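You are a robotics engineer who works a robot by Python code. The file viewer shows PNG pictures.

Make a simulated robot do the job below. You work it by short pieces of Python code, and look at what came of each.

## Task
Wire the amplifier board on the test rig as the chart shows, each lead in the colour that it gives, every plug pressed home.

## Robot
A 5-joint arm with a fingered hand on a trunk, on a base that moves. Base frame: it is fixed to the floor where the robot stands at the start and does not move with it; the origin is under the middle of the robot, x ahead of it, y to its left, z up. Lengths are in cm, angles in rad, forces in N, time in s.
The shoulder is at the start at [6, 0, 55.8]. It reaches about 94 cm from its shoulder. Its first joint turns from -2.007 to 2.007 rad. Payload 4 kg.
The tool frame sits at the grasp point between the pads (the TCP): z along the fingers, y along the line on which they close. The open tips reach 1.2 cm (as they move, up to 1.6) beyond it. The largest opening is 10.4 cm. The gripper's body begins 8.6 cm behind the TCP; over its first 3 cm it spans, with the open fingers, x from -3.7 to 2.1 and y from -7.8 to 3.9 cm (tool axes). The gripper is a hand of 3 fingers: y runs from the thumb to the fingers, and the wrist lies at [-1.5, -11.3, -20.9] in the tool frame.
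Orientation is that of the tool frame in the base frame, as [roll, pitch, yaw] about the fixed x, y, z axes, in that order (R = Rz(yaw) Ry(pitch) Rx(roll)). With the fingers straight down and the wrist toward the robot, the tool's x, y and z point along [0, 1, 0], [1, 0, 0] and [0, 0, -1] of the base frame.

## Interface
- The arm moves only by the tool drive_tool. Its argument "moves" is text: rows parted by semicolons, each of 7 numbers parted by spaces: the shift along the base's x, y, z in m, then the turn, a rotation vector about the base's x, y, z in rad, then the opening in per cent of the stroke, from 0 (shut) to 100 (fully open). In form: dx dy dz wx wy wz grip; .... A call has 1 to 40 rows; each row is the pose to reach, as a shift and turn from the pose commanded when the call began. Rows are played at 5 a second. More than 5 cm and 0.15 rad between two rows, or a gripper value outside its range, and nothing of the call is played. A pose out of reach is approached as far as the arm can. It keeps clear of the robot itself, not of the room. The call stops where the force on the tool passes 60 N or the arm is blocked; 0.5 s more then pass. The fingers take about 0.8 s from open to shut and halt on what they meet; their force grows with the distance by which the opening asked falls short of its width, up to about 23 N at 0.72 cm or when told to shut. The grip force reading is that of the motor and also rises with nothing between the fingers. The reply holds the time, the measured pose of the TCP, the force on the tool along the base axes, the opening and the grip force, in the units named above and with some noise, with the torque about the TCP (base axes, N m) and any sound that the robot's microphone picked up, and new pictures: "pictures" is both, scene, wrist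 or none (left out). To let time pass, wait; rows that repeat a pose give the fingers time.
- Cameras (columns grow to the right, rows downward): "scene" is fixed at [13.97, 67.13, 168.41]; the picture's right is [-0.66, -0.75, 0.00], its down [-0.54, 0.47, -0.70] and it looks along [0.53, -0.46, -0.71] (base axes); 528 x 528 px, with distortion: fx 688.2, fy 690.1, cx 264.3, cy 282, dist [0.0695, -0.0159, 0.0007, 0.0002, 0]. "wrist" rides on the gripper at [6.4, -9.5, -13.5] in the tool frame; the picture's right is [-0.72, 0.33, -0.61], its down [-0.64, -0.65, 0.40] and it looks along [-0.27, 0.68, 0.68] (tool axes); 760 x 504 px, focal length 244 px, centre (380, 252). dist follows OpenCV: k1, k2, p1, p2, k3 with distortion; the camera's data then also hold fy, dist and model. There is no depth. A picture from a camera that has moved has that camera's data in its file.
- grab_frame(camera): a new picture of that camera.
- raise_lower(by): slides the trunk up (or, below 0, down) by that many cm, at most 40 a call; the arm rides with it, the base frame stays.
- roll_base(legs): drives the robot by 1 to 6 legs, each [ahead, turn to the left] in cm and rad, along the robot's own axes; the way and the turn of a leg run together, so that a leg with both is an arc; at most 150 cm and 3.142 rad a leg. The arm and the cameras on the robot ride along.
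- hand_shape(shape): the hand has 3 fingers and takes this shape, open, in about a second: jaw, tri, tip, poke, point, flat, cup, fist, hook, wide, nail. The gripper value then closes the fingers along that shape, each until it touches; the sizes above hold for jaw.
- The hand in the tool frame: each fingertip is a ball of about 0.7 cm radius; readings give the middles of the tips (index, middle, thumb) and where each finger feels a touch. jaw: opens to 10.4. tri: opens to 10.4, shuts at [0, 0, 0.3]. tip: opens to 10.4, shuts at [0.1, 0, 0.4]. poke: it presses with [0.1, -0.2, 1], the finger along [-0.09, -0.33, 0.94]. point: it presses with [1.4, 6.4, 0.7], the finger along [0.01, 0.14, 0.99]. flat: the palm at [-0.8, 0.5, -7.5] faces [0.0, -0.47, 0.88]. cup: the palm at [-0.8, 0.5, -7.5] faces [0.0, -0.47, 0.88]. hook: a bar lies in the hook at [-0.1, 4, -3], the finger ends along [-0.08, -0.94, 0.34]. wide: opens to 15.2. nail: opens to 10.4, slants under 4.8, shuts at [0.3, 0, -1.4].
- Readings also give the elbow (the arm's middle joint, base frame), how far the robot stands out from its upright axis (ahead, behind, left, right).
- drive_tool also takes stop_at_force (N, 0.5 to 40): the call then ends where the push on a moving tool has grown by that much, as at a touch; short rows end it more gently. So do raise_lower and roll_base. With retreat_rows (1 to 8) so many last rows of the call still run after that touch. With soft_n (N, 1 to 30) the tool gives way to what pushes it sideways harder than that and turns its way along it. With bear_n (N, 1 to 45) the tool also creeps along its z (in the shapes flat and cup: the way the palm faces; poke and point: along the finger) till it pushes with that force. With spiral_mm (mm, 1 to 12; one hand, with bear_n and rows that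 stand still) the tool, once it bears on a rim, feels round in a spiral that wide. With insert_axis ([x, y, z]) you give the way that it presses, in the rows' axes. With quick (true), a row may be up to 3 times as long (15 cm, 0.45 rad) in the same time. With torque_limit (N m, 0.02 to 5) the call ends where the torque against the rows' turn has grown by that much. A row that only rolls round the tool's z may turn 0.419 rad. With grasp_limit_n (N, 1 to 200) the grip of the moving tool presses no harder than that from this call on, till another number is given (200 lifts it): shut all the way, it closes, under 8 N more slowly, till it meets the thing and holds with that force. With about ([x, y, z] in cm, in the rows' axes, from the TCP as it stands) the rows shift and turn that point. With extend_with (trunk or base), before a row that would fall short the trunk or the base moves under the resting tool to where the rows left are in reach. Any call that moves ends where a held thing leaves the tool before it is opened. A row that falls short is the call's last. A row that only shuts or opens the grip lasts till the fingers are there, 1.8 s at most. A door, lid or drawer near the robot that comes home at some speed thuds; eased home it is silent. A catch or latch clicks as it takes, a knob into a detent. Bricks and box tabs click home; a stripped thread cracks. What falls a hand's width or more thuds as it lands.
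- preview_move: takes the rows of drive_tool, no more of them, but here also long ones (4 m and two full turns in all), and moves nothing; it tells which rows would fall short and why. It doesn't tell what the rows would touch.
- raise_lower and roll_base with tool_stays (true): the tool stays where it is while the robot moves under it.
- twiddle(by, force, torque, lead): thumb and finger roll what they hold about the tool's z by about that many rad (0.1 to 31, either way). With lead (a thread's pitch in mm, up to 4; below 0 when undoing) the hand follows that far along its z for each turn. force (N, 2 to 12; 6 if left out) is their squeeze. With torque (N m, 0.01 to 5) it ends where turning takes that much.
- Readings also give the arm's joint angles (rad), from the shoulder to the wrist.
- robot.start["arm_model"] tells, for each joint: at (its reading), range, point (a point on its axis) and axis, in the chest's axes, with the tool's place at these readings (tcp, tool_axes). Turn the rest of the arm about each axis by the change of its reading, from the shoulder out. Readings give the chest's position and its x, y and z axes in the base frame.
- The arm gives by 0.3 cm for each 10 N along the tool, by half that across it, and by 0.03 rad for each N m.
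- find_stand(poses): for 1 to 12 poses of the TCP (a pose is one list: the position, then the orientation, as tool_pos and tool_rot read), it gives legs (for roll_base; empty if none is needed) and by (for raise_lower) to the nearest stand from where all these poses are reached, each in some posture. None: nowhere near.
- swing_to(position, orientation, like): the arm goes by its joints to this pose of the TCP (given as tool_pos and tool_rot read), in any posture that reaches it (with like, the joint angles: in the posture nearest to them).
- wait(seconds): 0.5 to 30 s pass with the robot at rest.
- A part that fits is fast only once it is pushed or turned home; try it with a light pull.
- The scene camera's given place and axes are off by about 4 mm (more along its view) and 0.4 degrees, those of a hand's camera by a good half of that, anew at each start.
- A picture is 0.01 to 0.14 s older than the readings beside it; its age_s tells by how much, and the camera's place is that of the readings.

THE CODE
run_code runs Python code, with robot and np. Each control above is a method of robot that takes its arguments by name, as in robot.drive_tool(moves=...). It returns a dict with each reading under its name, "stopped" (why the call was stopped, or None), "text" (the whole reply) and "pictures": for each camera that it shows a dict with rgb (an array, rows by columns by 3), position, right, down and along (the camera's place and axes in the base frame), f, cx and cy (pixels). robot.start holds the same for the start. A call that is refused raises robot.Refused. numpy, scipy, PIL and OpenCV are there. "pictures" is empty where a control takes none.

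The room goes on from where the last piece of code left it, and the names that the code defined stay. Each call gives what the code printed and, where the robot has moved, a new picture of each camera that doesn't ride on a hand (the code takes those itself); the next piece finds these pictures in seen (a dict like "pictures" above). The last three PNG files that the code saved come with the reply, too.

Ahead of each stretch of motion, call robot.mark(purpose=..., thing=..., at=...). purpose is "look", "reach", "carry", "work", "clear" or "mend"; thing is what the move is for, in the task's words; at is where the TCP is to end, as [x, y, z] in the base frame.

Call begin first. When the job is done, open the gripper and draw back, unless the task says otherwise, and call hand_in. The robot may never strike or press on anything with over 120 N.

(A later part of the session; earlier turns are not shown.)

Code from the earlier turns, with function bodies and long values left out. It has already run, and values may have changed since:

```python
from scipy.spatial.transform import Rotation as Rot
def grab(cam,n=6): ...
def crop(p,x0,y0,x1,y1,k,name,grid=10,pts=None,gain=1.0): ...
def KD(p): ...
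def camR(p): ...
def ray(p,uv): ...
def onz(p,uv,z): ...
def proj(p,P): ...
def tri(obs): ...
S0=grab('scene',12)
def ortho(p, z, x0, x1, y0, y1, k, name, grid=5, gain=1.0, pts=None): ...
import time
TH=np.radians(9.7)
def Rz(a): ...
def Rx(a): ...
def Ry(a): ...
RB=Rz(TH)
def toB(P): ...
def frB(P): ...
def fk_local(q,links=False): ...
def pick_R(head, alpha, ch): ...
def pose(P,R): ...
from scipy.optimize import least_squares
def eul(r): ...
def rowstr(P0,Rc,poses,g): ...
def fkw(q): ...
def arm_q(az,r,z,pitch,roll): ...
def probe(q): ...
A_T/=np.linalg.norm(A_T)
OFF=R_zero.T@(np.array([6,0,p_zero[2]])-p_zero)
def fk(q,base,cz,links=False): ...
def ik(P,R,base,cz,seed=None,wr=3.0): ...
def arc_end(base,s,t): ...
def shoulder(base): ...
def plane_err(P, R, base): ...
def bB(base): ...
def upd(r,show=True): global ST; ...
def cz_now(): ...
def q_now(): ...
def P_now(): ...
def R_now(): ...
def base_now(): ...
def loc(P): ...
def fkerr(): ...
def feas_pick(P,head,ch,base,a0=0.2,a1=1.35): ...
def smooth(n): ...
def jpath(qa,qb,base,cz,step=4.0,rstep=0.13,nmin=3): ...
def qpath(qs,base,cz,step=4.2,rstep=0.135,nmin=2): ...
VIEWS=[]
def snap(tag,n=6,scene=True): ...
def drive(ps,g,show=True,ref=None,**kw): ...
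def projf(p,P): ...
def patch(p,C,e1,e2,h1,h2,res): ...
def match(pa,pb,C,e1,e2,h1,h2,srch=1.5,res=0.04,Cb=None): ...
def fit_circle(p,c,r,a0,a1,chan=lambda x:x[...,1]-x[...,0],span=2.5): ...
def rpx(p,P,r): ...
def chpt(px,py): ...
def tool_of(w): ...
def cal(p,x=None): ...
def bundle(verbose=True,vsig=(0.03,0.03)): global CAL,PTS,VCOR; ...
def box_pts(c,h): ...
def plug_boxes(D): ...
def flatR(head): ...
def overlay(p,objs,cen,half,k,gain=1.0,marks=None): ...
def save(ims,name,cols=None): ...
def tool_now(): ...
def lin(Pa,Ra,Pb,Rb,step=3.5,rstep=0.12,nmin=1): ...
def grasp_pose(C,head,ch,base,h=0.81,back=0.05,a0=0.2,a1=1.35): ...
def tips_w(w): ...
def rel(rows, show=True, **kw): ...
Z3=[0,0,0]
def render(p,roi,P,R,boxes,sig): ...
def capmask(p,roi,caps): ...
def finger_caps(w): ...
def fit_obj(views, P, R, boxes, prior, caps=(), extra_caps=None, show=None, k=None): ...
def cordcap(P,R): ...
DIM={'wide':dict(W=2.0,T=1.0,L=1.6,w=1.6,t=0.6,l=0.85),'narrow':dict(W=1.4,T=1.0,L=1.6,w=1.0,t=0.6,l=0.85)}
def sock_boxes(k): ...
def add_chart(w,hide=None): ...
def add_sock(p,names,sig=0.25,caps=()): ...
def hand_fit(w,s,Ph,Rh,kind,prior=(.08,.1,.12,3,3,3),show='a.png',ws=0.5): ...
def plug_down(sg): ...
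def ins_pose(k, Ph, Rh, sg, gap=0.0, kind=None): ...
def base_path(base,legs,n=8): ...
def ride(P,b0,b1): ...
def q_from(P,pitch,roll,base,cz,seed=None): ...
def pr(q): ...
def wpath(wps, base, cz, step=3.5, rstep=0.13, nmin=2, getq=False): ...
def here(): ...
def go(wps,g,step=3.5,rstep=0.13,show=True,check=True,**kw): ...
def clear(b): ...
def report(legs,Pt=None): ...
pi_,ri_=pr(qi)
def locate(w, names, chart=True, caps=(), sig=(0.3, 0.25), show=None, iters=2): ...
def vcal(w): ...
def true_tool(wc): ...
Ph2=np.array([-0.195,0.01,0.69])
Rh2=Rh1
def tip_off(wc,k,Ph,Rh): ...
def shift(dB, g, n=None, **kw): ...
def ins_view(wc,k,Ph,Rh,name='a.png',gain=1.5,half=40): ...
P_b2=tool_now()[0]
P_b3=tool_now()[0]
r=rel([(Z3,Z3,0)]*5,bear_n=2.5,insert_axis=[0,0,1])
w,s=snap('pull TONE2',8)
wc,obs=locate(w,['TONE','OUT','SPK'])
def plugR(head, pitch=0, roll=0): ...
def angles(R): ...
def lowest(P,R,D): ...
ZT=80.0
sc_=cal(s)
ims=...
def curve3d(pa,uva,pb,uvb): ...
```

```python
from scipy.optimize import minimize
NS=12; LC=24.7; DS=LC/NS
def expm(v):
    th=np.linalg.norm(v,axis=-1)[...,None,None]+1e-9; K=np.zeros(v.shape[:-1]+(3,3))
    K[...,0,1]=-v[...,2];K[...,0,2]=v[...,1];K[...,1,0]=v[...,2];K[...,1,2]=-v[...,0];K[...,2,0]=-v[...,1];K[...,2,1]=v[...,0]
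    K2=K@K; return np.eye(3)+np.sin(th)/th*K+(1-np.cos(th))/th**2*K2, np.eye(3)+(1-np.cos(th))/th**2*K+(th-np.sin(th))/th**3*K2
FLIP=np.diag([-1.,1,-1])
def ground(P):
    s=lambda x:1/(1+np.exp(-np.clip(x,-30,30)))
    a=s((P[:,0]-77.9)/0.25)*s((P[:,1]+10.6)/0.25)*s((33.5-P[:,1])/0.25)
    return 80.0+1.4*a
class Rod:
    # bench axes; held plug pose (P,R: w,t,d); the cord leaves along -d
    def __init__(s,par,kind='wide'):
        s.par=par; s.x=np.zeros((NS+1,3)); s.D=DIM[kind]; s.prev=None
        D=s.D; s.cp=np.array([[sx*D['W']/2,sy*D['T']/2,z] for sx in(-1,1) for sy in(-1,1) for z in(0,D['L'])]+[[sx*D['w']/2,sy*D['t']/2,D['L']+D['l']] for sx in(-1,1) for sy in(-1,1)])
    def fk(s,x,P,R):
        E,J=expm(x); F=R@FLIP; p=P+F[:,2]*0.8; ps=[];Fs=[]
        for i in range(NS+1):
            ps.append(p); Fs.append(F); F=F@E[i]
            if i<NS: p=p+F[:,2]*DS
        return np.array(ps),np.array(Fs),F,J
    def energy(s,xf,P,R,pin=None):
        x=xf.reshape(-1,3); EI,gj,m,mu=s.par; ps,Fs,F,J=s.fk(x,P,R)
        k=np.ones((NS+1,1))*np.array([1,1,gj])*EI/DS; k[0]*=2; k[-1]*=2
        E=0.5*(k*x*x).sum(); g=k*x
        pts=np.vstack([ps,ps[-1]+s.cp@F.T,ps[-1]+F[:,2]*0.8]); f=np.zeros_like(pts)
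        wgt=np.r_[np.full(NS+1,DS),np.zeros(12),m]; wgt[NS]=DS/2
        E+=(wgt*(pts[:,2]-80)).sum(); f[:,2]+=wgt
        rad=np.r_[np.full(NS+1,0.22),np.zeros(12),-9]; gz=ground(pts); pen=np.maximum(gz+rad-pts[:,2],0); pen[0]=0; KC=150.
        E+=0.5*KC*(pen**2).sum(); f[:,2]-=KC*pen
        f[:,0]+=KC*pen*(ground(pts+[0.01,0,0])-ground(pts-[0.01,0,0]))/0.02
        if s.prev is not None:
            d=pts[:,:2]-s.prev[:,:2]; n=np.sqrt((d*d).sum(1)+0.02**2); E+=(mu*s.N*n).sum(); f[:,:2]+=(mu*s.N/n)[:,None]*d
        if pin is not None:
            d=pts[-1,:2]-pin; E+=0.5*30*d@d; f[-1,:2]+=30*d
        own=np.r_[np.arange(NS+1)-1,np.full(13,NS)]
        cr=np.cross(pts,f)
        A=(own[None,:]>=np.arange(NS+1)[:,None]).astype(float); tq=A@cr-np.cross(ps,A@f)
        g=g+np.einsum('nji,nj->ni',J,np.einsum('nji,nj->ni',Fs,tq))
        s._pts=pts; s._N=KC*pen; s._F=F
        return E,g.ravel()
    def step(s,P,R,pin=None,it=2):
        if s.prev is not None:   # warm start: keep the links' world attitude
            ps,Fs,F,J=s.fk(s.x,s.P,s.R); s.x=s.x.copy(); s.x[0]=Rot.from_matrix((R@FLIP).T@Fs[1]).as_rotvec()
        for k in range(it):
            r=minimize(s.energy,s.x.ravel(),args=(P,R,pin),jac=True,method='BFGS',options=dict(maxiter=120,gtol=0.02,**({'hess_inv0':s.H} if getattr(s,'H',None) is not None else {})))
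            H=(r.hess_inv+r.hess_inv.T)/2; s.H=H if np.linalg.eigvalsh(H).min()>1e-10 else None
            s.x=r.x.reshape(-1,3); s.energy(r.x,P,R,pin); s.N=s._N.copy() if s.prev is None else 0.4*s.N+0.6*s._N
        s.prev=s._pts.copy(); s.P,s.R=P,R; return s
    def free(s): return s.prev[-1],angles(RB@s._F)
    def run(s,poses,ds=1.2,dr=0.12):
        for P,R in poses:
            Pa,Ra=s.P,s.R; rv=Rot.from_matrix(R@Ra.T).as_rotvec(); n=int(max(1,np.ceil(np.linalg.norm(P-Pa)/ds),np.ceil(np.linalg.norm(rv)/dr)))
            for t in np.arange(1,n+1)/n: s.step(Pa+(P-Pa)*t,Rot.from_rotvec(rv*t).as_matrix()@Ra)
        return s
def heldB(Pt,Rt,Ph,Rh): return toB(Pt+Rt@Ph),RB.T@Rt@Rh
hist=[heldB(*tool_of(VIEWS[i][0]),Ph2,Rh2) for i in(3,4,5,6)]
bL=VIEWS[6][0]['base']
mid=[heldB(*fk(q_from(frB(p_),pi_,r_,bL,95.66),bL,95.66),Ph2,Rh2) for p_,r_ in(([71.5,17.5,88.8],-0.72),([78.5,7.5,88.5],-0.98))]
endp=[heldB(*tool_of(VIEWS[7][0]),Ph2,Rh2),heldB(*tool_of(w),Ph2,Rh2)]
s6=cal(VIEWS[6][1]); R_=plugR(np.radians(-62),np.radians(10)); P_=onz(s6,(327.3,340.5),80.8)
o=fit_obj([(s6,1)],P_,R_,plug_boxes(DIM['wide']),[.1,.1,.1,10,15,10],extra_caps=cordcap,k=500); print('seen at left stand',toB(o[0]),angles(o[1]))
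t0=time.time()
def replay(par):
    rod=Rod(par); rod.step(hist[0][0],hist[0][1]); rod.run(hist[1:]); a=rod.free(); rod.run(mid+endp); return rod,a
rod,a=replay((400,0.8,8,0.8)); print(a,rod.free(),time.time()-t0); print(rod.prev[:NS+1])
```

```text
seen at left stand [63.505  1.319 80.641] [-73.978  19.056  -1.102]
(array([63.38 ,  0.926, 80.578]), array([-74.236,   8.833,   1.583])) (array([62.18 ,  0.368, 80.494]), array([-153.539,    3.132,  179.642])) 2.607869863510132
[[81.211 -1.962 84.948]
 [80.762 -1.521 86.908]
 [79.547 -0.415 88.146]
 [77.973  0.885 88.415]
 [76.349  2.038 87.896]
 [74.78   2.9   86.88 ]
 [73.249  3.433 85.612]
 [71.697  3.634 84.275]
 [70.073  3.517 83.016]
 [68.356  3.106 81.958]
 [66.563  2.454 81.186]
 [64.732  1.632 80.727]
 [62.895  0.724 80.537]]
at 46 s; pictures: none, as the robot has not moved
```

```python
import os,itertools
print(os.cpu_count())
obsA=(np.array([63.5,1.32]),np.array([-74,19.])); obsB=(np.array([64.65,-1.55]),np.array([138,18.5]))
cordB=np.array([[76.716,-6.156,89.238],[75.396,-6.648,88.683],[73.332,-6.796,87.583],[70.817,-5.872,84.972]])
def wrap(a): return (a+180)%360-180
def d2curve(C,pts):
    t=np.linspace(0,len(C)-1,200); D=np.stack([np.interp(t,np.arange(len(C)),C[:,i]) for i in range(3)],1)
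    return np.array([np.linalg.norm(D-p,axis=1).min() for p in pts])
def score(par):
    rod,a=replay(par); b_=rod.free()
    e=np.r_[(a[0][:2]-obsA[0])/0.7,wrap(a[1][:2]-obsA[1])/6,(b_[0][:2]-obsB[0])/0.7,wrap(b_[1][:2]-obsB[1])/6,d2curve(rod.prev[:NS+1],cordB)/0.7]
    return e@e,a,b_
RES=[]; t0=time.time()
for par in itertools.product((400,900,2000),(0.25,0.7),(6,16),(0.5,1.0)):
    c,a,b_=score(par); RES.append((c,par)); print(par,round(c,1),np.round(a[0][:2],1),np.round(a[1]),np.round(b_[0][:2],1),np.round(b_[1]))
    if time.time()-t0>100: break
```

```text
2
(400, 0.25, 6, 0.5) 83.7 [63.3  0.9] [-73.   9.   1.] [60.9 -4.6] [161.   8.   1.]
(400, 0.25, 6, 1.0) 766.7 [63.3  0.7] [-75.  10.   1.] [63.2  0. ] [-144.    4. -180.]
(400, 0.25, 16, 0.5) 733.9 [63.3  0.7] [-76.   7.   1.] [63.5 -0.8] [-143.    4.    3.]
(400, 0.25, 16, 1.0) 752.7 [63.3  0.6] [-80.   7.   1.] [63.8 -0.6] [-141.    3.    3.]
(400, 0.7, 6, 0.5) 689.2 [63.4  0.8] [-74.  10.   1.] [62. -0.] [-152.    5.  180.]
(400, 0.7, 6, 1.0) 716.8 [63.4  1. ] [-73.   9.   1.] [62.4  0.3] [-152.    5.  180.]
(400, 0.7, 16, 0.5) 684.6 [63.4  0.8] [-76.   6.   1.] [61.9  0.3] [-156.    2.  180.]
(400, 0.7, 16, 1.0) 697.0 [63.4  0.7] [-80.   7.   1.] [61.9  0.5] [-155.    2.  180.]
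(900, 0.25, 6, 0.5) 289.3 [63.8  1.7] [-66.  31.   5.] [61.1 -1.9] [180.  41.  90.]
(900, 0.25, 6, 1.0) 394.4 [64.   1.6] [-67.  30.   1.] [63.5  0.2] [171.  61.  90.]
(900, 0.25, 16, 0.5) 367.0 [63.7  1.3] [-70.  26.   2.] [63.3 -0.3] [173.  59.  88.]
(900, 0.25, 16, 1.0) 327.9 [63.4  1.2] [-72.  26.   2.] [64.6 -0.3] [159.  66.  -3.]
(900, 0.7, 6, 0.5) 288.0 [63.8  1.6] [-65.  30.  27.] [61.1 -2. ] [180.  41.  89.]
(900, 0.7, 6, 1.0) 394.2 [63.9  1.4] [-67.  29.  23.] [63.5  0.2] [171.  60.  95.]
(900, 0.7, 16, 0.5) 385.5 [63.8  1.5] [-69.  28.   6.] [63.2  0. ] [173.  58.  96.]
(900, 0.7, 16, 1.0) 369.4 [63.5  1.3] [-72.  27.   4.] [63.4 -0.1] [171.  60.  88.]
(2000, 0.25, 6, 0.5) 4288.4 [46.8  9.1] [-141.   45.   35.] [ 90.7 -21. ] [-64.  26. -26.]
(2000, 0.25, 6, 1.0) 4242.5 [47.1  8.7] [-138.   45.   35.] [ 90.7 -21. ] [-64.  26. -26.]
(2000, 0.25, 16, 0.5) 465.1 [57.7  2.6] [-88.  44.  28.] [61.9  0.8] [171.  47.  96.]
(2000, 0.25, 16, 1.0) 437.3 [64.2  2.4] [-63.  42.  24.] [63.   1.3] [169.  55. 100.]
(2000, 0.7, 6, 0.5) 4289.3 [46.8  9.1] [-141.   45.   35.] [ 90.7 -21. ] [-64.  26. -26.]
(2000, 0.7, 6, 1.0) 4242.4 [47.1  8.7] [-138.   45.   35.] [ 90.7 -21. ] [-64.  26. -26.]
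(2000, 0.7, 16, 0.5) 463.7 [57.7  2.6] [-88.  44.  31.] [61.9  0.8] [171.  47.  97.]
(2000, 0.7, 16, 1.0) 436.8 [64.1  2.4] [-63.  42.  28.] [63.   1.3] [169.  55. 100.]
at 46 s; pictures: none, as the robot has not moved
```

```python
rng=np.random.default_rng(0); t0=time.time(); out=[]
while time.time()-t0<200:
    par=(round(float(np.exp(rng.uniform(np.log(400),np.log(900))))),round(float(np.exp(rng.uniform(np.log(0.1),np.log(1.5)))),2),round(float(np.exp(rng.uniform(np.log(3),np.log(25)))),1),round(float(rng.uniform(0.5,1.4)),2))
    c,a,b_=score(par); RES.append((c,par)); out.append((c,par,a,b_))
for c,par,a,b_ in sorted(out,key=lambda x:x[0])[:20]: print(par,round(c,1),np.round(a[0][:2],1),np.round(a[1]),np.round(b_[0][:2],1),np.round(b_[1]))
print(len(out))
```

```text
(622, 1.26, 16.9, 0.5) 11.1 [63.4  1. ] [-75.  18.   4.] [63.5 -2.7] [136.  17.   1.]
(626, 0.5, 18.1, 0.63) 12.6 [63.3  0.9] [-75.  16.   1.] [64.3 -2.9] [134.  17.  -0.]
(639, 0.51, 23.1, 0.57) 12.8 [63.3  0.9] [-76.  15.   1.] [64.3 -2.9] [134.  16.  -0.]
(590, 0.19, 16.4, 1.33) 13.7 [63.2  0.7] [-78.  15.   1.] [63.7 -1.1] [129.  17.  -2.]
(661, 1.48, 22.4, 0.91) 14.6 [63.3  0.9] [-78.  17.   3.] [65.3 -2.6] [129.  18.  -2.]
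(688, 1.34, 21.4, 1.17) 14.7 [63.3  0.8] [-78.  18.   3.] [65.4 -2.4] [127.  21.  -3.]
(572, 1.33, 8.7, 0.88) 15.6 [63.2  0.9] [-73.  17.  21.] [64.8 -2.8] [129.  19.  -2.]
(593, 1.11, 21.7, 0.82) 15.8 [63.3  0.9] [-78.  14.   2.] [64.6 -2.9] [135.  14.  -1.]
(550, 1.11, 4.9, 1.06) 17.4 [63.2  0.9] [-72.  17.  25.] [65.  -2.8] [127.  20.  -2.]
(556, 1.18, 3.3, 1.24) 17.4 [63.1  0.9] [-72.  18.  29.] [65.  -2.7] [126.  24.  -2.]
(538, 0.13, 11.4, 1.33) 17.9 [63.2  0.8] [-77.  14.   0.] [65.  -2.2] [125.  13. -91.]
(560, 0.95, 3.1, 0.83) 17.9 [63.3  1. ] [-71.  18.  27.] [63.5 -2.6] [133.  26.   2.]
(545, 0.32, 8.5, 1.38) 18.5 [63.2  0.9] [-75.  16.   1.] [64.8 -3. ] [132.  16.  -1.]
(560, 0.73, 13.6, 1.34) 19.2 [63.3  0.8] [-77.  15.   2.] [64.9 -3. ] [133.  15.  -1.]
(510, 0.62, 4.6, 1.35) 20.1 [63.2  0.9] [-73.  16.  12.] [64.7 -3. ] [132.  15.  -1.]
(518, 0.17, 12.5, 0.68) 20.6 [63.3  0.7] [-76.  13.   0.] [64.1 -3.2] [136.  13.  -0.]
(426, 0.59, 5.4, 1.13) 23.9 [63.4  1. ] [-73.  11.   1.] [62.4 -2.3] [142.  10.   0.]
(421, 0.71, 3.6, 0.86) 24.9 [63.5  0.9] [-73.  12.   3.] [62.4 -2.5] [142.  10.   0.]
(446, 0.71, 9.1, 0.78) 25.3 [63.4  0.9] [-75.  11.   1.] [62.3 -2.4] [143.  10.   0.]
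(443, 0.22, 10.4, 1.0) 26.0 [63.4  0.8] [-77.  11.   0.] [63.1 -3.2] [139.  10.  -0.]
60
at 46 s; pictures: none, as the robot has not moved
```

```python
import copy
ENS=[(622,1.26,16.9,0.5),(626,0.5,18.1,0.63),(590,0.19,16.4,1.33)]
RODS=[replay(p)[0] for p in ENS]
def nudge(rod,path,ds=0.7):
    r=copy.deepcopy(rod); a=r.prev[-1,:2].copy()
    for b_ in path:
        b_=np.array(b_,float); n=int(np.ceil(np.linalg.norm(b_-a)/ds))
        for t in np.arange(1,n+1)/n: r.step(r.P,r.R,pin=a+(b_-a)*t)
        a=b_
    held=r.free()
    for k in range(4): r.step(r.P,r.R)
    return r,held
for tgt in([63,-6],[62.5,-9],[65,-10.5],[63.5,-11],[65,-13.5],[67,-13],[64,-16],[61,-3]):
    print(tgt)
    for rod in RODS:
        r,h=nudge(rod,[tgt]); f=r.free(); print('   ',np.round(h[1]),'->',np.round(f[0],1),np.round(f[1]))
for nm,uv,z in[('knob',(368.5,259),82.0),('dial',(322.5,241.5),80.8),('ring',(381.5,232),80.8),('nut',(417,214),80.4),('mat corner',(394,311),80),('yellow mat',(398,306),80)]: print(nm,toB(onz(cal(S0),uv,z)))
```

```text
[63, -6]
    [150.  16.   0.] -> [62.9 -5.6 80.7] [152.  18.   2.]
    [146.  16.  -0.] -> [63.  -5.5 80.7] [150.  19.   1.]
    [139.  13.  -1.] -> [63.  -4.9 80.7] [144.  17.   0.]
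[62.5, -9]
    [167.  17.   1.] -> [62.5 -8.6 80.7] [170.  18.   3.]
    [165.  17.   0.] -> [62.5 -8.5 80.8] [170.  19.   2.]
    [156.  15.  -1.] -> [62.6 -7.9 80.7] [163.  17.   1.]
[65, -10.5]
    [163.  16.  -1.] -> [ 64.6 -10.2  80.8] [167.  21.  -0.]
    [161.  16.  -1.] -> [ 64.7 -10.   80.8] [165.  20.  -0.]
    [152.  13.  -1.] -> [64.7 -9.4 80.7] [157.  17.   0.]
[63.5, -11]
    [173.  17.   1.] -> [ 63.3 -10.6  80.8] [177.  19.   2.]
    [171.  17.  -0.] -> [ 63.3 -10.5  80.8] [176.  19.   1.]
    [162.  15.  -1.] -> [63.4 -9.9 80.7] [169.  17.   1.]
[65, -13.5]
    [-177.   17.    0.] -> [ 64.7 -13.2  80.8] [-174.   19.    2.]
    [-180.   17.   -0.] -> [ 64.7 -13.   80.8] [-174.   20.    1.]
    [170.  15.  -1.] -> [ 64.7 -12.4  80.7] [177.  17.   1.]
[67, -13]
    [171.  18.  -2.] -> [ 66.4 -12.7  80.9] [176.  25.  -2.]
    [168.  16.  -1.] -> [ 66.5 -12.5  80.8] [173.  21.  -1.]
    [160.  13.  -1.] -> [ 66.5 -12.   80.7] [165.  17.  -0.]
[64, -16]
    [-156.   17.    3.] -> [ 64.2 -15.4  80.8] [-151.   16.    7.]
    [-156.   16.    1.] -> [ 64.1 -15.3  80.7] [-149.   15.    1.]
    [-164.   16.   -1.] -> [ 64.  -14.9  80.7] [-155.   15.    1.]
[61, -3]
    [149.  20.   7.] -> [61.4 -2.9 80.8] [152.  18.   8.]
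    [150.  21.   2.] -> [61.4 -2.9 80.7] [153.  19.   2.]
    [137.  18.  -1.] -> [61.8 -2.2 80.7] [145.  17.   1.]
knob [ 68.378 -18.191  82.   ]
dial [ 78.333 -17.927  80.8  ]
ring [ 71.17  -27.143  80.8  ]
nut [ 68.862 -36.416  80.4  ]
mat corner [ 58.879 -11.959  80.   ]
yellow mat [ 58.962 -13.387  80.   ]
at 46 s; pictures: none, as the robot has not moved
```

```python
robot.mark(purpose='clear',thing='blue plug seated in the TONE board socket',at=[float(x) for x in frB([80.5,2.0,87.5])])
rel([(frB([0,0.05,-0.15]),Z3,32)],show=False)
h=here(); print(toB(h[0]),h[1:],ST['force'])
Pn=frB([64.5,2.0,81.4])
robot.mark(purpose='reach',thing='blue lead, free plug (to turn it for the grasp)',at=[float(x) for x in Pn])
go([(frB([80.3,1.6,87.0]),h[1],h[2]),(frB([72,4.5,86.5]),h[1]+0.03,h[2]),(frB([65.3,3.2,83.5]),h[1]+0.05,h[2]),(Pn,h[1]+0.05,h[2])],[32,32,20,8,3,3])
w,s=snap('nudge start',6)
crop(s,270,220,390,380,7,'b.png')
crop(w,0,0,760,504,2,'c.png',grid=50)
print([toB(t) for t in tips_w(w)])
```

```text
[81.233 -1.154 84.419] (np.float64(2.1677761751437554), np.float64(-1.037290619680014)) [0.1, 0.1, 0.4]
t: 48.6
tool_pos: [62.89, 13.03, 81.51]
tool_rot: [-3.088, 0.761, 1.628]
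force: [-0.5, 0.2, 0.5]
torque: [0.01, 0.02, 0.0]
width: 0.58
gripper_force: 8.6
shape: tip
fingertips: [[0.2, 0.41, 0.14], [-0.87, -0.39, -4.85], [-0.02, -0.57, 0.1]]
joint angles: [-1.497, 0.703, 0.0, 1.599, 0.0, -0.089, -1.04]
elbow: [30.45, 45.28, 119.28]
joints allow a turn about the tool's z of: [0.0, 0.0]
trunk travel left (down, up): [-47.0, 52.0]
robot x, y, heading: [15.87, 66.85, -2.235]
stands out: [28.6, 28.6, 73.4, 32.6]
chest position: [16.02, 66.96, 95.62]
chest axes: [[-0.6175, -0.7866, 0.0001], [0.7866, -0.6175, -0.0001], [0.0002, 0.0, 1.0]]
rows 9 stopped None off target (bench) [-0.117  0.106  0.216] [-0.231  0.058  0.036]
[array([64.786,  2.095, 81.361]), array([64.553,  4.831, 85.736]), array([63.805,  2.107, 81.58 ])]
at 49 s; pictures: scene, b.png, c.png
```

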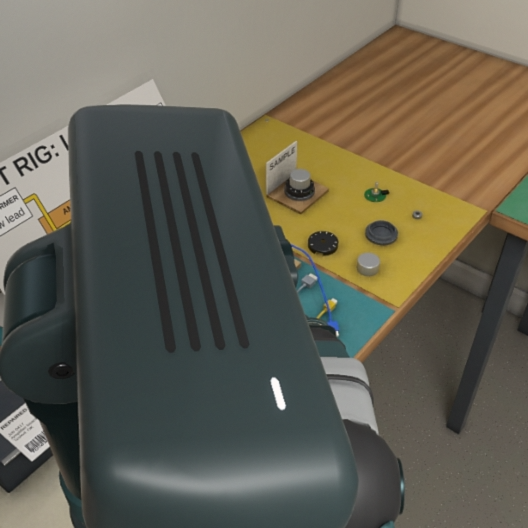

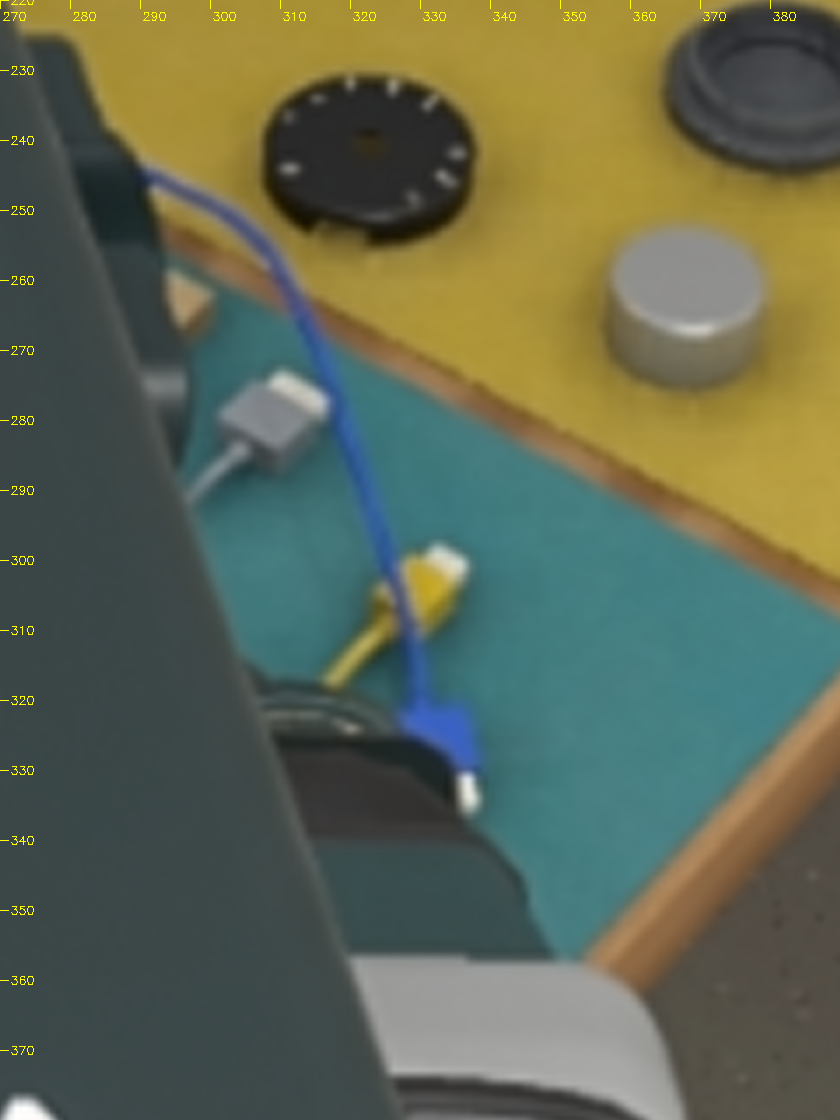

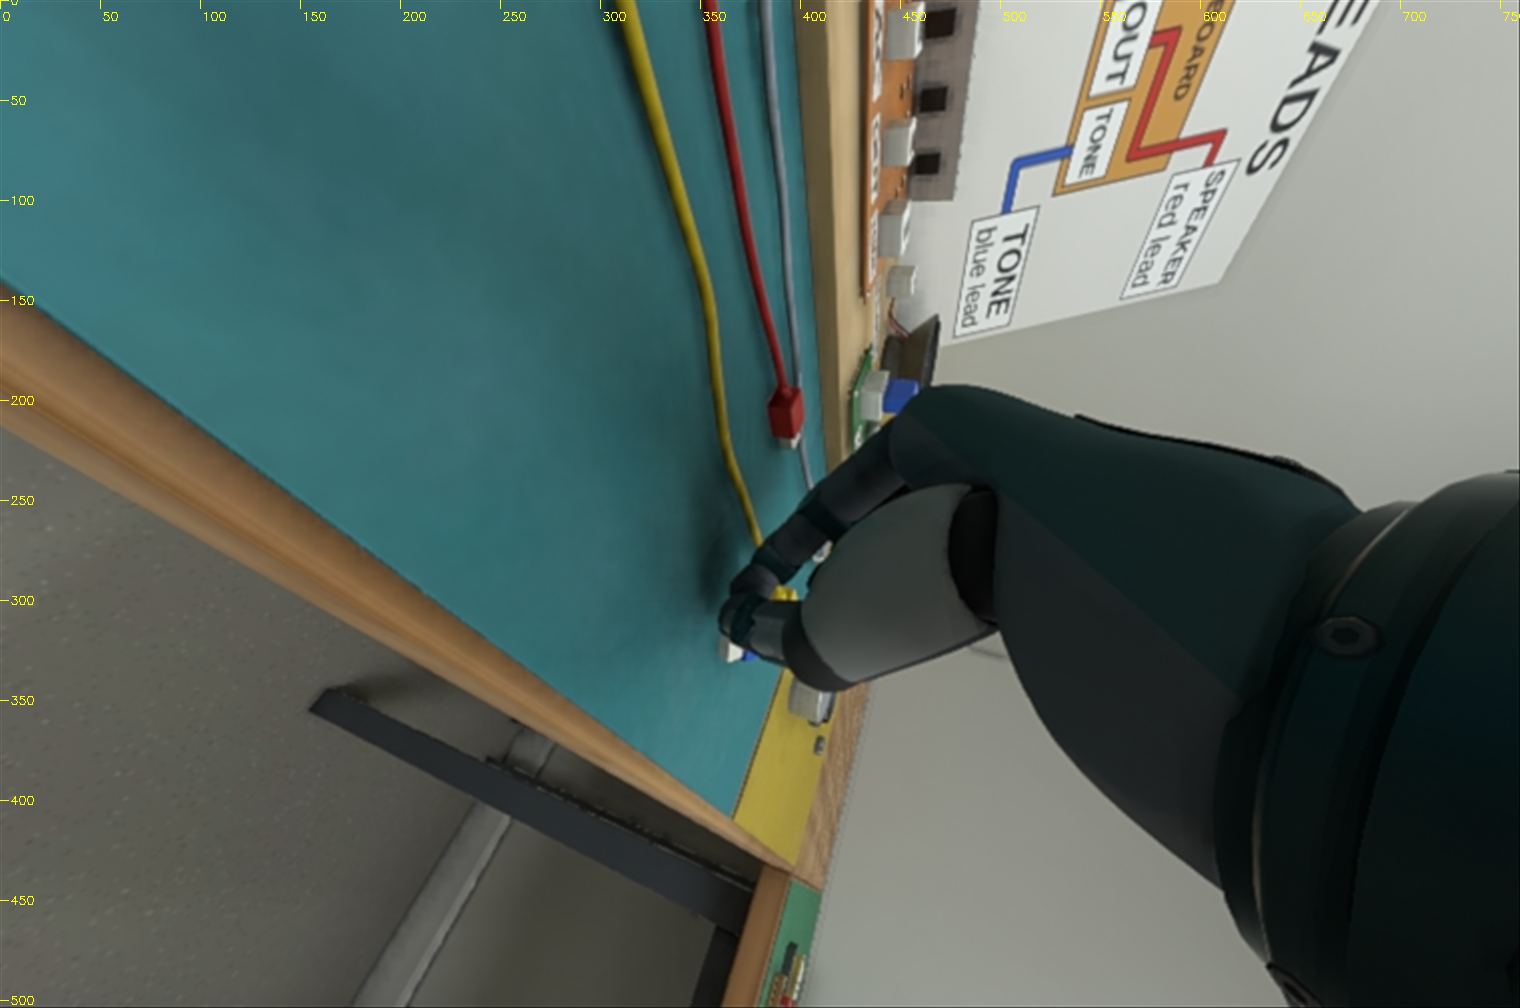

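```python
h=here()
Pn2=frB([62.7,-9.2,81.2])
robot.mark(purpose='work',thing='turn the free blue plug by sliding it',at=[float(x) for x in Pn2])
go([(frB([64.35,0.9,81.22]),h[1],h[2]),(frB([63.65,-4.2,81.2]),h[1],h[2]),(Pn2,h[1],h[2])],3,step=1.0)
w,s=snap('nudge end',6)
crop(s,270,220,420,380,7,'b.png')
crop(w,280,220,480,420,5,'c.png',grid=20,gain=1.5)
print([toB(t) for t in tips_w(w)])
```

```text
t: 51.9
tool_pos: [63.44, 1.43, 81.26]
tool_rot: [-3.084, 0.763, 1.531]
force: [0.3, 1.1, 1.8]
torque: [0.01, -0.06, 0.03]
width: 0.46
gripper_force: 0.1
shape: tip
fingertips: [[0.15, 0.93, 0.44], [-0.94, -0.41, -4.71], [0.0, -0.97, 0.24]]
touch: [[0.26, 1.06, 1.17], -, -]
joint angles: [-1.395, 0.955, 0.0, 1.138, 0.0, 0.124, -1.044]
elbow: [32.36, 39.71, 112.27]
joints allow a turn about the tool's z of: [0.0, 0.0]
trunk travel left (down, up): [-47.0, 52.0]
robot x, y, heading: [15.87, 66.85, -2.235]
stands out: [28.6, 28.6, 81.3, 32.6]
chest position: [16.01, 66.97, 95.62]
chest axes: [[-0.6175, -0.7866, 0.0002], [0.7866, -0.6175, 0.0], [0.0001, 0.0001, 1.0]]
rows 14 stopped None off target (bench) [ 0.199 -0.161 -0.131] [-0.18   0.065  0.171]
[array([63.735, -9.776, 80.612]), array([63.291, -6.792, 85.129]), array([61.912, -9.282, 80.935])]
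at 52 s; pictures: scene, b.png, c.png
```

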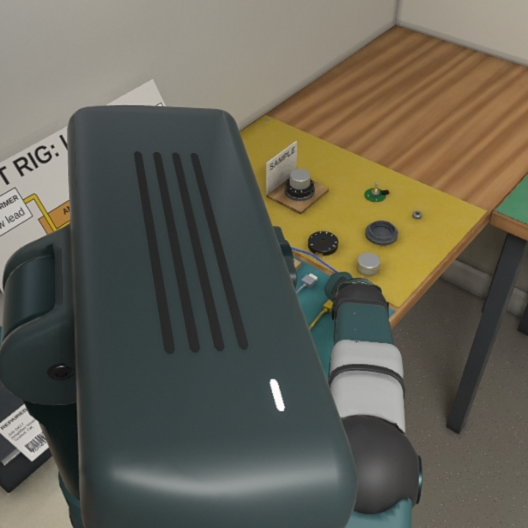

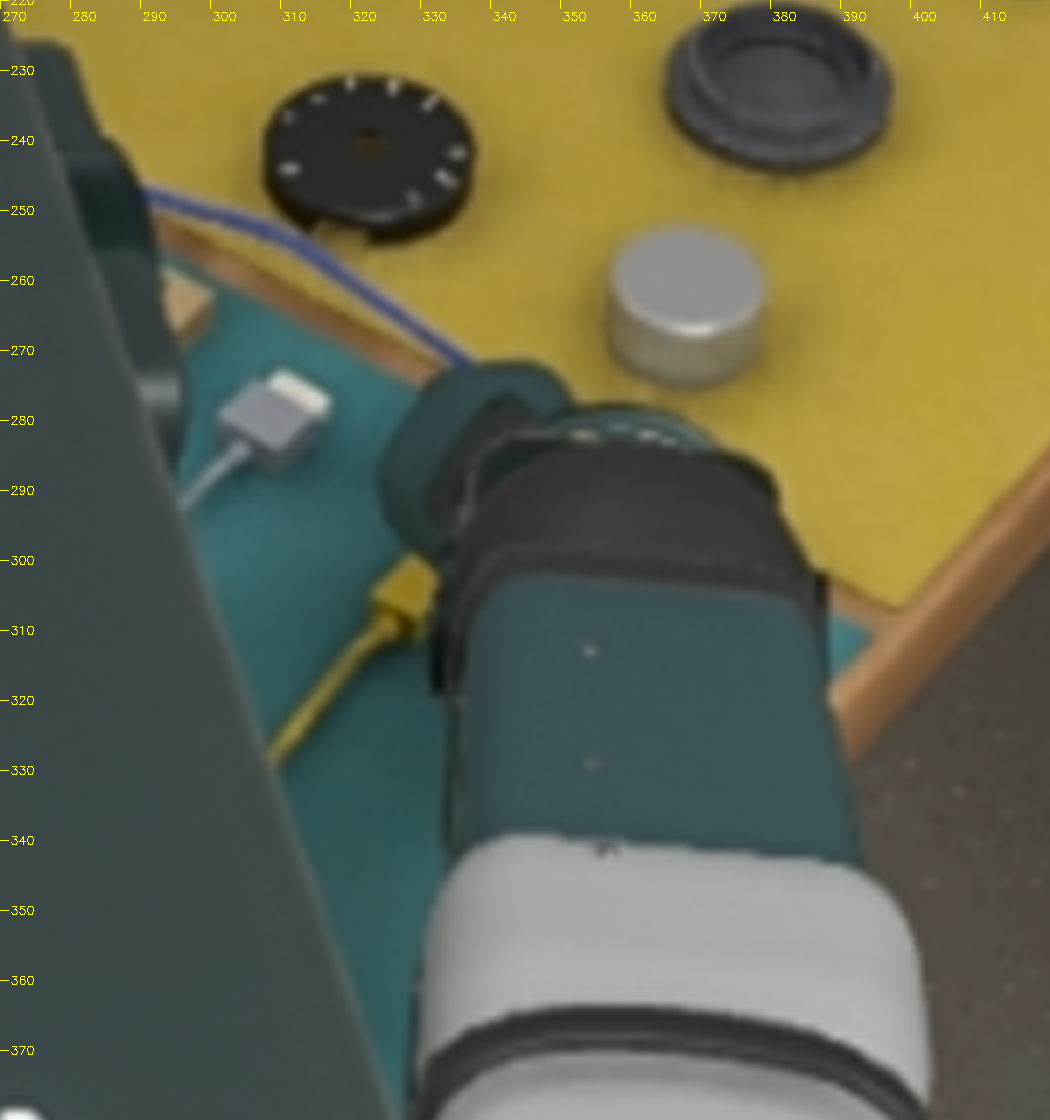

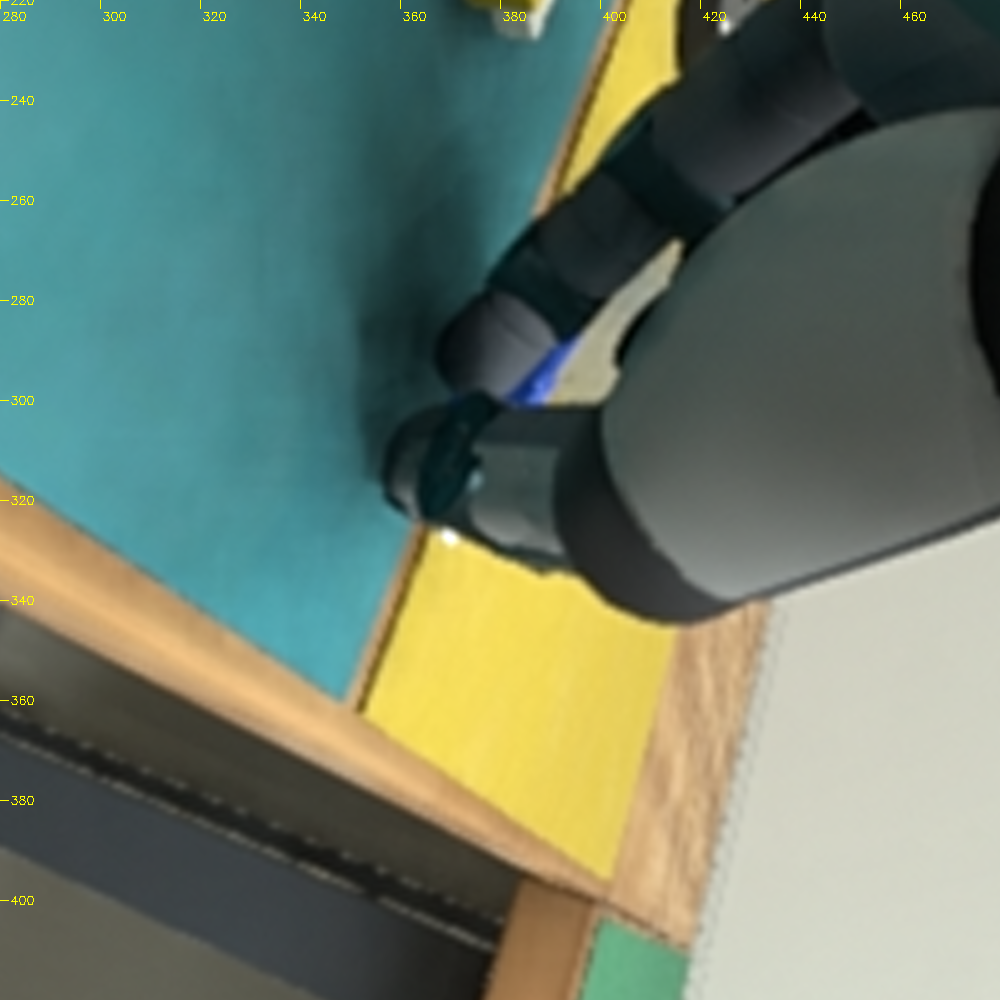

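```python
robot.mark(purpose='clear',thing='free blue plug',at=[float(x) for x in tool_now()[0]+[0,0,20]])
upd(robot.raise_lower(by=20))
w,s=snap('after nudge',8)
crop(w,0,0,760,504,2,'c.png',grid=50)
```

```text
t: 54.9
tool_pos: [63.44, 1.33, 100.97]
tool_rot: [-3.084, 0.763, 1.531]
force: [0.9, -0.7, 0.4]
torque: [0.02, 0.0, 0.0]
width: 0.49
gripper_force: 0.1
shape: tip
fingertips: [[0.15, 0.93, 0.44], [-0.94, -0.41, -4.71], [0.0, -0.97, 0.24]]
joint angles: [-1.395, 0.955, 0.0, 1.134, 0.0, 0.127, -1.044]
elbow: [32.1, 39.86, 132.01]
trunk travel left (down, up): [-67.0, 32.0]
robot x, y, heading: [15.87, 66.85, -2.235]
stands out: [28.6, 28.6, 81.3, 32.6]
chest position: [16.06, 66.87, 115.44]
chest axes: [[-0.6175, -0.7865, 0.0], [0.7865, -0.6175, -0.0002], [0.0002, -0.0001, 1.0]]
at 55 s; pictures: scene, c.png
```

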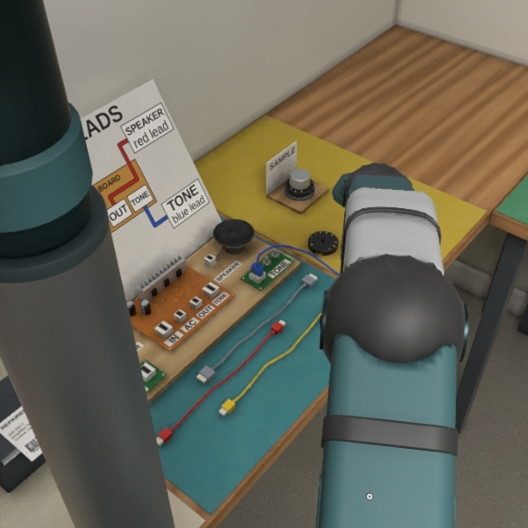

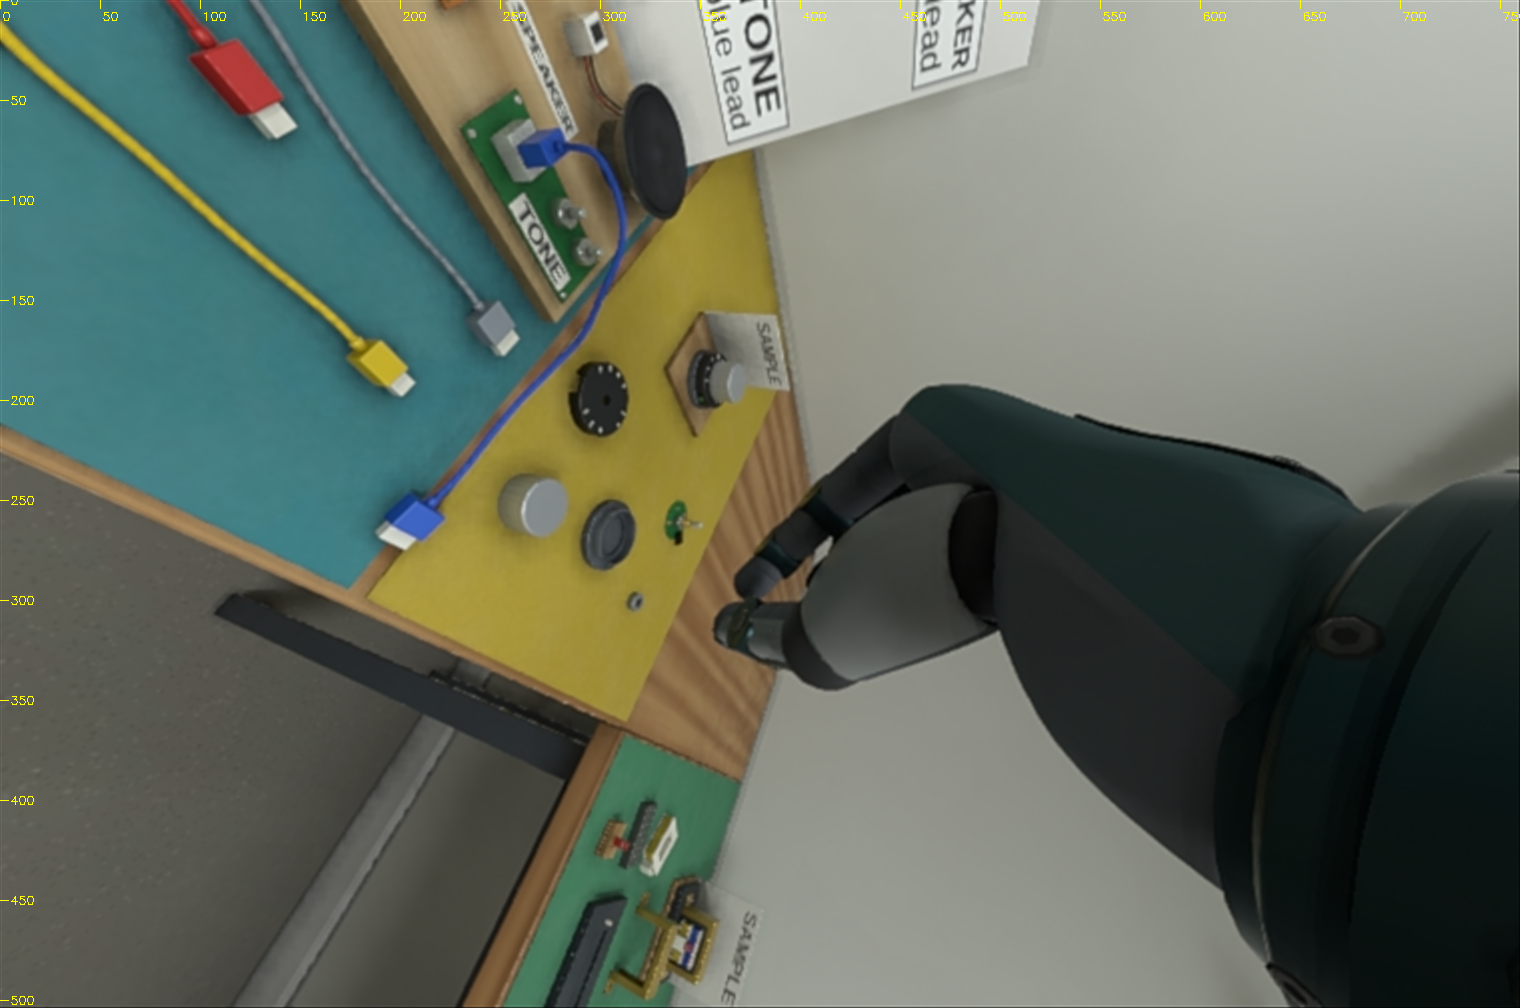

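```python
wc,obs=locate(w,['SPK'],sig=(0.1,0.08))
def fit_resting(views,uv,head,pitch,kind,prior=(.15,.15,.15,8,12,8),caps=(),show='a.png',zoff=0.0):
    D=DIM[kind]; R_=plugR(np.radians(head),np.radians(pitch)); p0=views[0][0]
    P_=onz(p0,uv,ZT+zoff-lowest(np.zeros(3),R_,D))
    for it in range(2):
        o=fit_obj(views,P_,R_,plug_boxes(D),prior,caps=caps,extra_caps=cordcap,k=600,show=show); P_,R_=o[0],o[1]
        if len(views)==1:
            d=P_-p0['position']; P_=P_+d*(ZT+zoff-lowest(P_,R_,D))/d[2]
    print(toB(P_),angles(R_),'lowest',lowest(P_,R_,D),'sd',o[3],o[4]); return P_,R_
PbR,RbR=fit_resting([(wc,1)],(208,258),178,18,'wide')
def grasp_R(Rpl,al,ch):
    # al: angle of the fingers from the plug's face normal toward its tip; ch=+1: hand camera on the upper side
    w_,t,d=Rpl.T; y=-ch*w_; z=-np.cos(al)*t+np.sin(al)*d; return np.array([np.cross(y,z),y,z]).T
print(np.abs(grasp_R(flatR(1.5),0.8,1)-pick_R(1.5,0.8,1)).max())
def az_of(R): 
    a=toB(R@A_T); return np.degrees(np.arctan2(a[1],a[0])),np.degrees(np.arcsin(-a[2]))
for al in(45,50,55,60,65):
    Rg=grasp_R(RbR,np.radians(al),1); Rh_=Rg.T@RbR; Ri_=plug_down(1)@Rh_.T
    print(al,az_of(Rg),az_of(Ri_))
```

```text
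view shift (bench) [-0.069 -0.146 -0.049] turn [0.068 0.003 0.024] res {'s_SPK': [-0.1, 0.2]}
[ 63.098 -11.853  80.895] [-174.002   20.689    2.441] lowest 80.0 sd [0.029 0.044 0.015 0.551 0.374 0.583] [9.1]
2.0816681711721685e-16
45 (np.float64(124.9991018881724), np.float64(48.707134687277865)) (np.float64(-43.182935447687036), np.float64(34.38500567502652))
50 (np.float64(129.40480694642144), np.float64(46.05136452436531)) (np.float64(-40.468657026036816), np.float64(37.7214565598964))
55 (np.float64(133.18326249396426), np.float64(43.100590960722194)) (np.float64(-37.28111276753476), np.float64(40.86198760056513))
60 (np.float64(136.39045308384144), np.float64(39.90993268012214)) (np.float64(-33.5690977297889), np.float64(43.76292200591781))
65 (np.float64(139.08888605912364), np.float64(36.525717717174714)) (np.float64(-29.288804726524223), np.float64(46.373151625923875))
at 55 s; pictures: a.png
```

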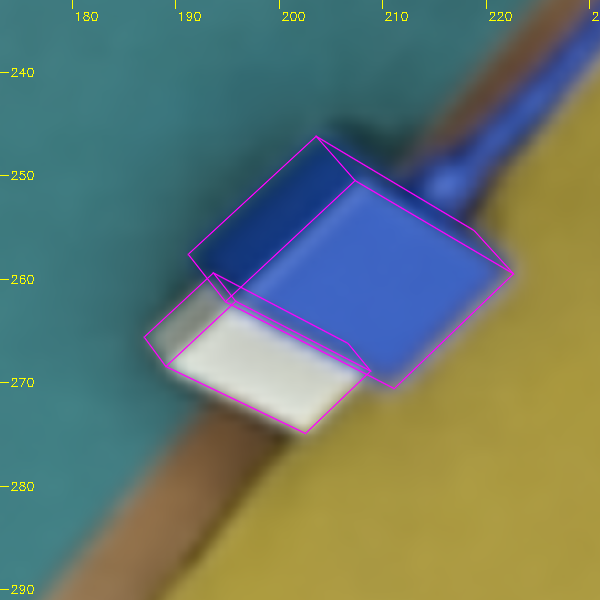

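```python
def grasp_from_plug(Ppl,Rpl,al,ch,up=0.25,back=0.1):
    R=grasp_R(Rpl,al,ch); G=Ppl+Rpl[:,1]*up-Rpl[:,2]*back; return G-R@np.array([0.05,0,0.27]),R
def base_from_sh(P,R,dist,headB,backward=False):
    a=R@A_T; o=P+R@OFF; d=np.array([a[0],a[1]]); d/=np.linalg.norm(d)
    sh=o[:2]+d*dist*(1 if backward else -1); h=np.radians(headB)+TH
    return np.array([sh[0]-6*np.cos(h),sh[1]-6*np.sin(h),h])
def legs_to(b0_,b1_,s1=None,x0=None):
    # two arcs from b0_ to b1_; first leg's length given
    def f(x): 
        e=arc_end(arc_end(b0_,s1,x[0]),x[1],x[2])-b1_; return [e[0],e[1],e[2]*50]
    s=least_squares(f,x0 if x0 is not None else [0.5,30,0]); return [[s1,s.x[0]],[s.x[1],s.x[2]]]
Pg,Rg=grasp_from_plug(PbR,RbR,np.radians(58),1,up=0.15); print(toB(Pg),az_of(Rg))
for dist in(44,47,50):
    bb=base_from_sh(Pg,Rg,dist,-88,True)
    print(dist,bB(bb),clear(bb),[ik(Pg+[0,0,z],Rg,bb,cz_now())[:2] for z in(0,4)])
bb=base_from_sh(Pg,Rg,47,-88,True)
for s1 in(0,8,14):
    report(legs_to(base_now(),bb,s1))
```

```text
[ 63.34  -11.817  81.255] (np.float64(135.1721535226709), np.float64(41.2118253338928))
44 [ 34.136  28.252 -88.   ] [ 4.14  61.596 30.191 53.192] [(array([-0.754,  1.336,  1.015,  1.642, -2.206]), np.float64(6.049611201190521e-07)), (array([-0.754,  1.239,  1.086,  1.668, -2.206]), np.float64(6.09267902205212e-07))]
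47 [ 32.008  30.367 -88.   ] [ 6.267 63.711 29.439 55.682] [(array([-0.754,  1.451,  0.766,  1.776, -2.206]), np.float64(5.365161577442621e-07)), (array([-0.754,  1.345,  0.859,  1.789, -2.206]), np.float64(5.402918028301272e-07))]
50 [ 29.88   32.482 -88.   ] [ 8.395 65.826 28.832 58.204] [(array([-0.754,  1.679,  0.292,  2.007, -2.208]), np.float64(6.1024470427133165e-05)), (array([-0.754,  1.525,  0.49 ,  1.979, -2.206]), np.float64(4.829838050849094e-07))]
legs [[0.0, 1.097], [33.278, -0.227]] end [ 32.008  30.367 -88.   ] min clear [ 6.144 63.711  5.222 55.682]
tool path [[62.8, -9.4], [81.2, 3.0], [95.4, 19.9], [104.6, 40.0], [108.0, 61.9], [109.7, 49.2], [110.7, 36.4], [111.0, 23.7], [110.5, 10.9]]
legs [[8.0, 1.286], [26.483, -0.417]] end [ 32.008  30.367 -88.   ] min clear [ 5.718 63.711  9.701 55.682]
tool path [[62.8, -9.4], [82.7, 4.1], [97.3, 23.1], [105.1, 45.8], [105.4, 69.8], [109.0, 55.4], [111.0, 40.6], [111.5, 25.7], [110.5, 10.9]]
legs [[14.0, 1.424], [21.385, -0.554]] end [ 32.008  30.367 -88.   ] min clear [ 5.352 63.711 10.35  55.682]
tool path [[62.8, -9.4], [83.8, 4.9], [98.4, 25.5], [104.9, 50.0], [102.5, 75.2], [107.9, 59.7], [111.0, 43.6], [111.9, 27.2], [110.5, 10.9]]
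at 55 s; pictures: none, as the robot has not moved
```

```python
def goq(qs,g,step=4.2,rstep=0.135,show=True,**kw):
    ref=tool_now(); qa=ik(*ref,base_now(),cz_now(),seed=q_now())[0]
    ps=qpath([qa]+list(qs),base_now(),cz_now(),step,rstep)
    gg=np.interp(np.linspace(0,1,len(ps)),np.linspace(0,1,len(g)),g) if hasattr(g,'__len__') else g
    t=robot.preview_move(moves=rowstr(*ref,ps,gg))['text']
    if 'every row is in reach' not in t: print('NOT RUN',t); return None
    r=drive(ps,gg,show=show,ref=ref,**kw); P,R=tool_now()
    print('rows',len(ps),'min z',min(p[0][2] for p in ps),'stopped',r['stopped'],'off target (bench)',toB(P-ps[-1][0])); return r
qt=ik(Pg+[0,0,12],Rg,bb,cz_now())[0]; print(qt)
robot.mark(purpose='reach',thing='blue lead, free plug',at=[float(x) for x in Pg])
r=goq([qt],[5,38,38],show=False)
if r is not None:
    legs=legs_to(base_now(),bb,8); report(legs)
    upd(robot.roll_base(legs=[[float(a),float(b_)] for a,b_ in legs]))
    print(bB(base_now()),clear(base_now()),ik(Pg,Rg,base_now(),cz_now()))
    w,s=snap('over blueR',8)
    crop(w,0,0,760,504,2,'c.png',grid=50)
```

```text
[-0.754  1.172  0.962  1.86  -2.206]
rows 19 min z 89.62997571432194 stopped None off target (bench) [-0.108  0.114 -0.057]
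legs [[8.0, 1.286], [26.466, -0.416]] end [ 32.008  30.367 -88.   ] min clear [ 5.719 63.711  9.704 55.682]
tool path [[15.0, 12.2], [30.5, 9.4], [46.0, 11.6], [60.1, 18.7], [71.2, 29.9], [70.9, 19.2], [69.4, 8.6], [66.8, -1.8], [63.2, -11.8]]
t: 64.5
tool_pos: [63.42, -1.79, 93.15]
tool_rot: [-3.092, -0.647, -2.928]
force: [-0.2, 0.2, 0.0]
torque: [0.0, 0.0, -0.03]
width: 3.96
gripper_force: 0.0
shape: tip
fingertips: [[-0.11, 2.65, 0.4], [-0.94, -0.41, -4.71], [-0.06, -2.78, 0.31]]
joint angles: [-0.75, 1.169, 0.0, 0.967, 0.0, 1.855, -2.208]
elbow: [53.58, 10.28, 125.32]
trunk travel left (down, up): [-66.8, 32.2]
robot x, y, heading: [26.28, 35.21, -1.378]
stands out: [59.9, 28.6, 50.6, 32.6]
chest position: [26.08, 35.17, 115.37]
chest axes: [[0.1888, -0.982, -0.0005], [0.982, 0.1888, -0.0002], [0.0003, -0.0004, 1.0]]
[ 31.633  30.273 -88.817] [ 6.813 63.883 29.717 55.668] (array([-0.777,  1.462,  0.742,  1.79 , -2.201]), np.float64(9.498009035362473e-06), array([-0.203,  0.14 ,  0.289]))
at 65 s; pictures: scene, c.png
```

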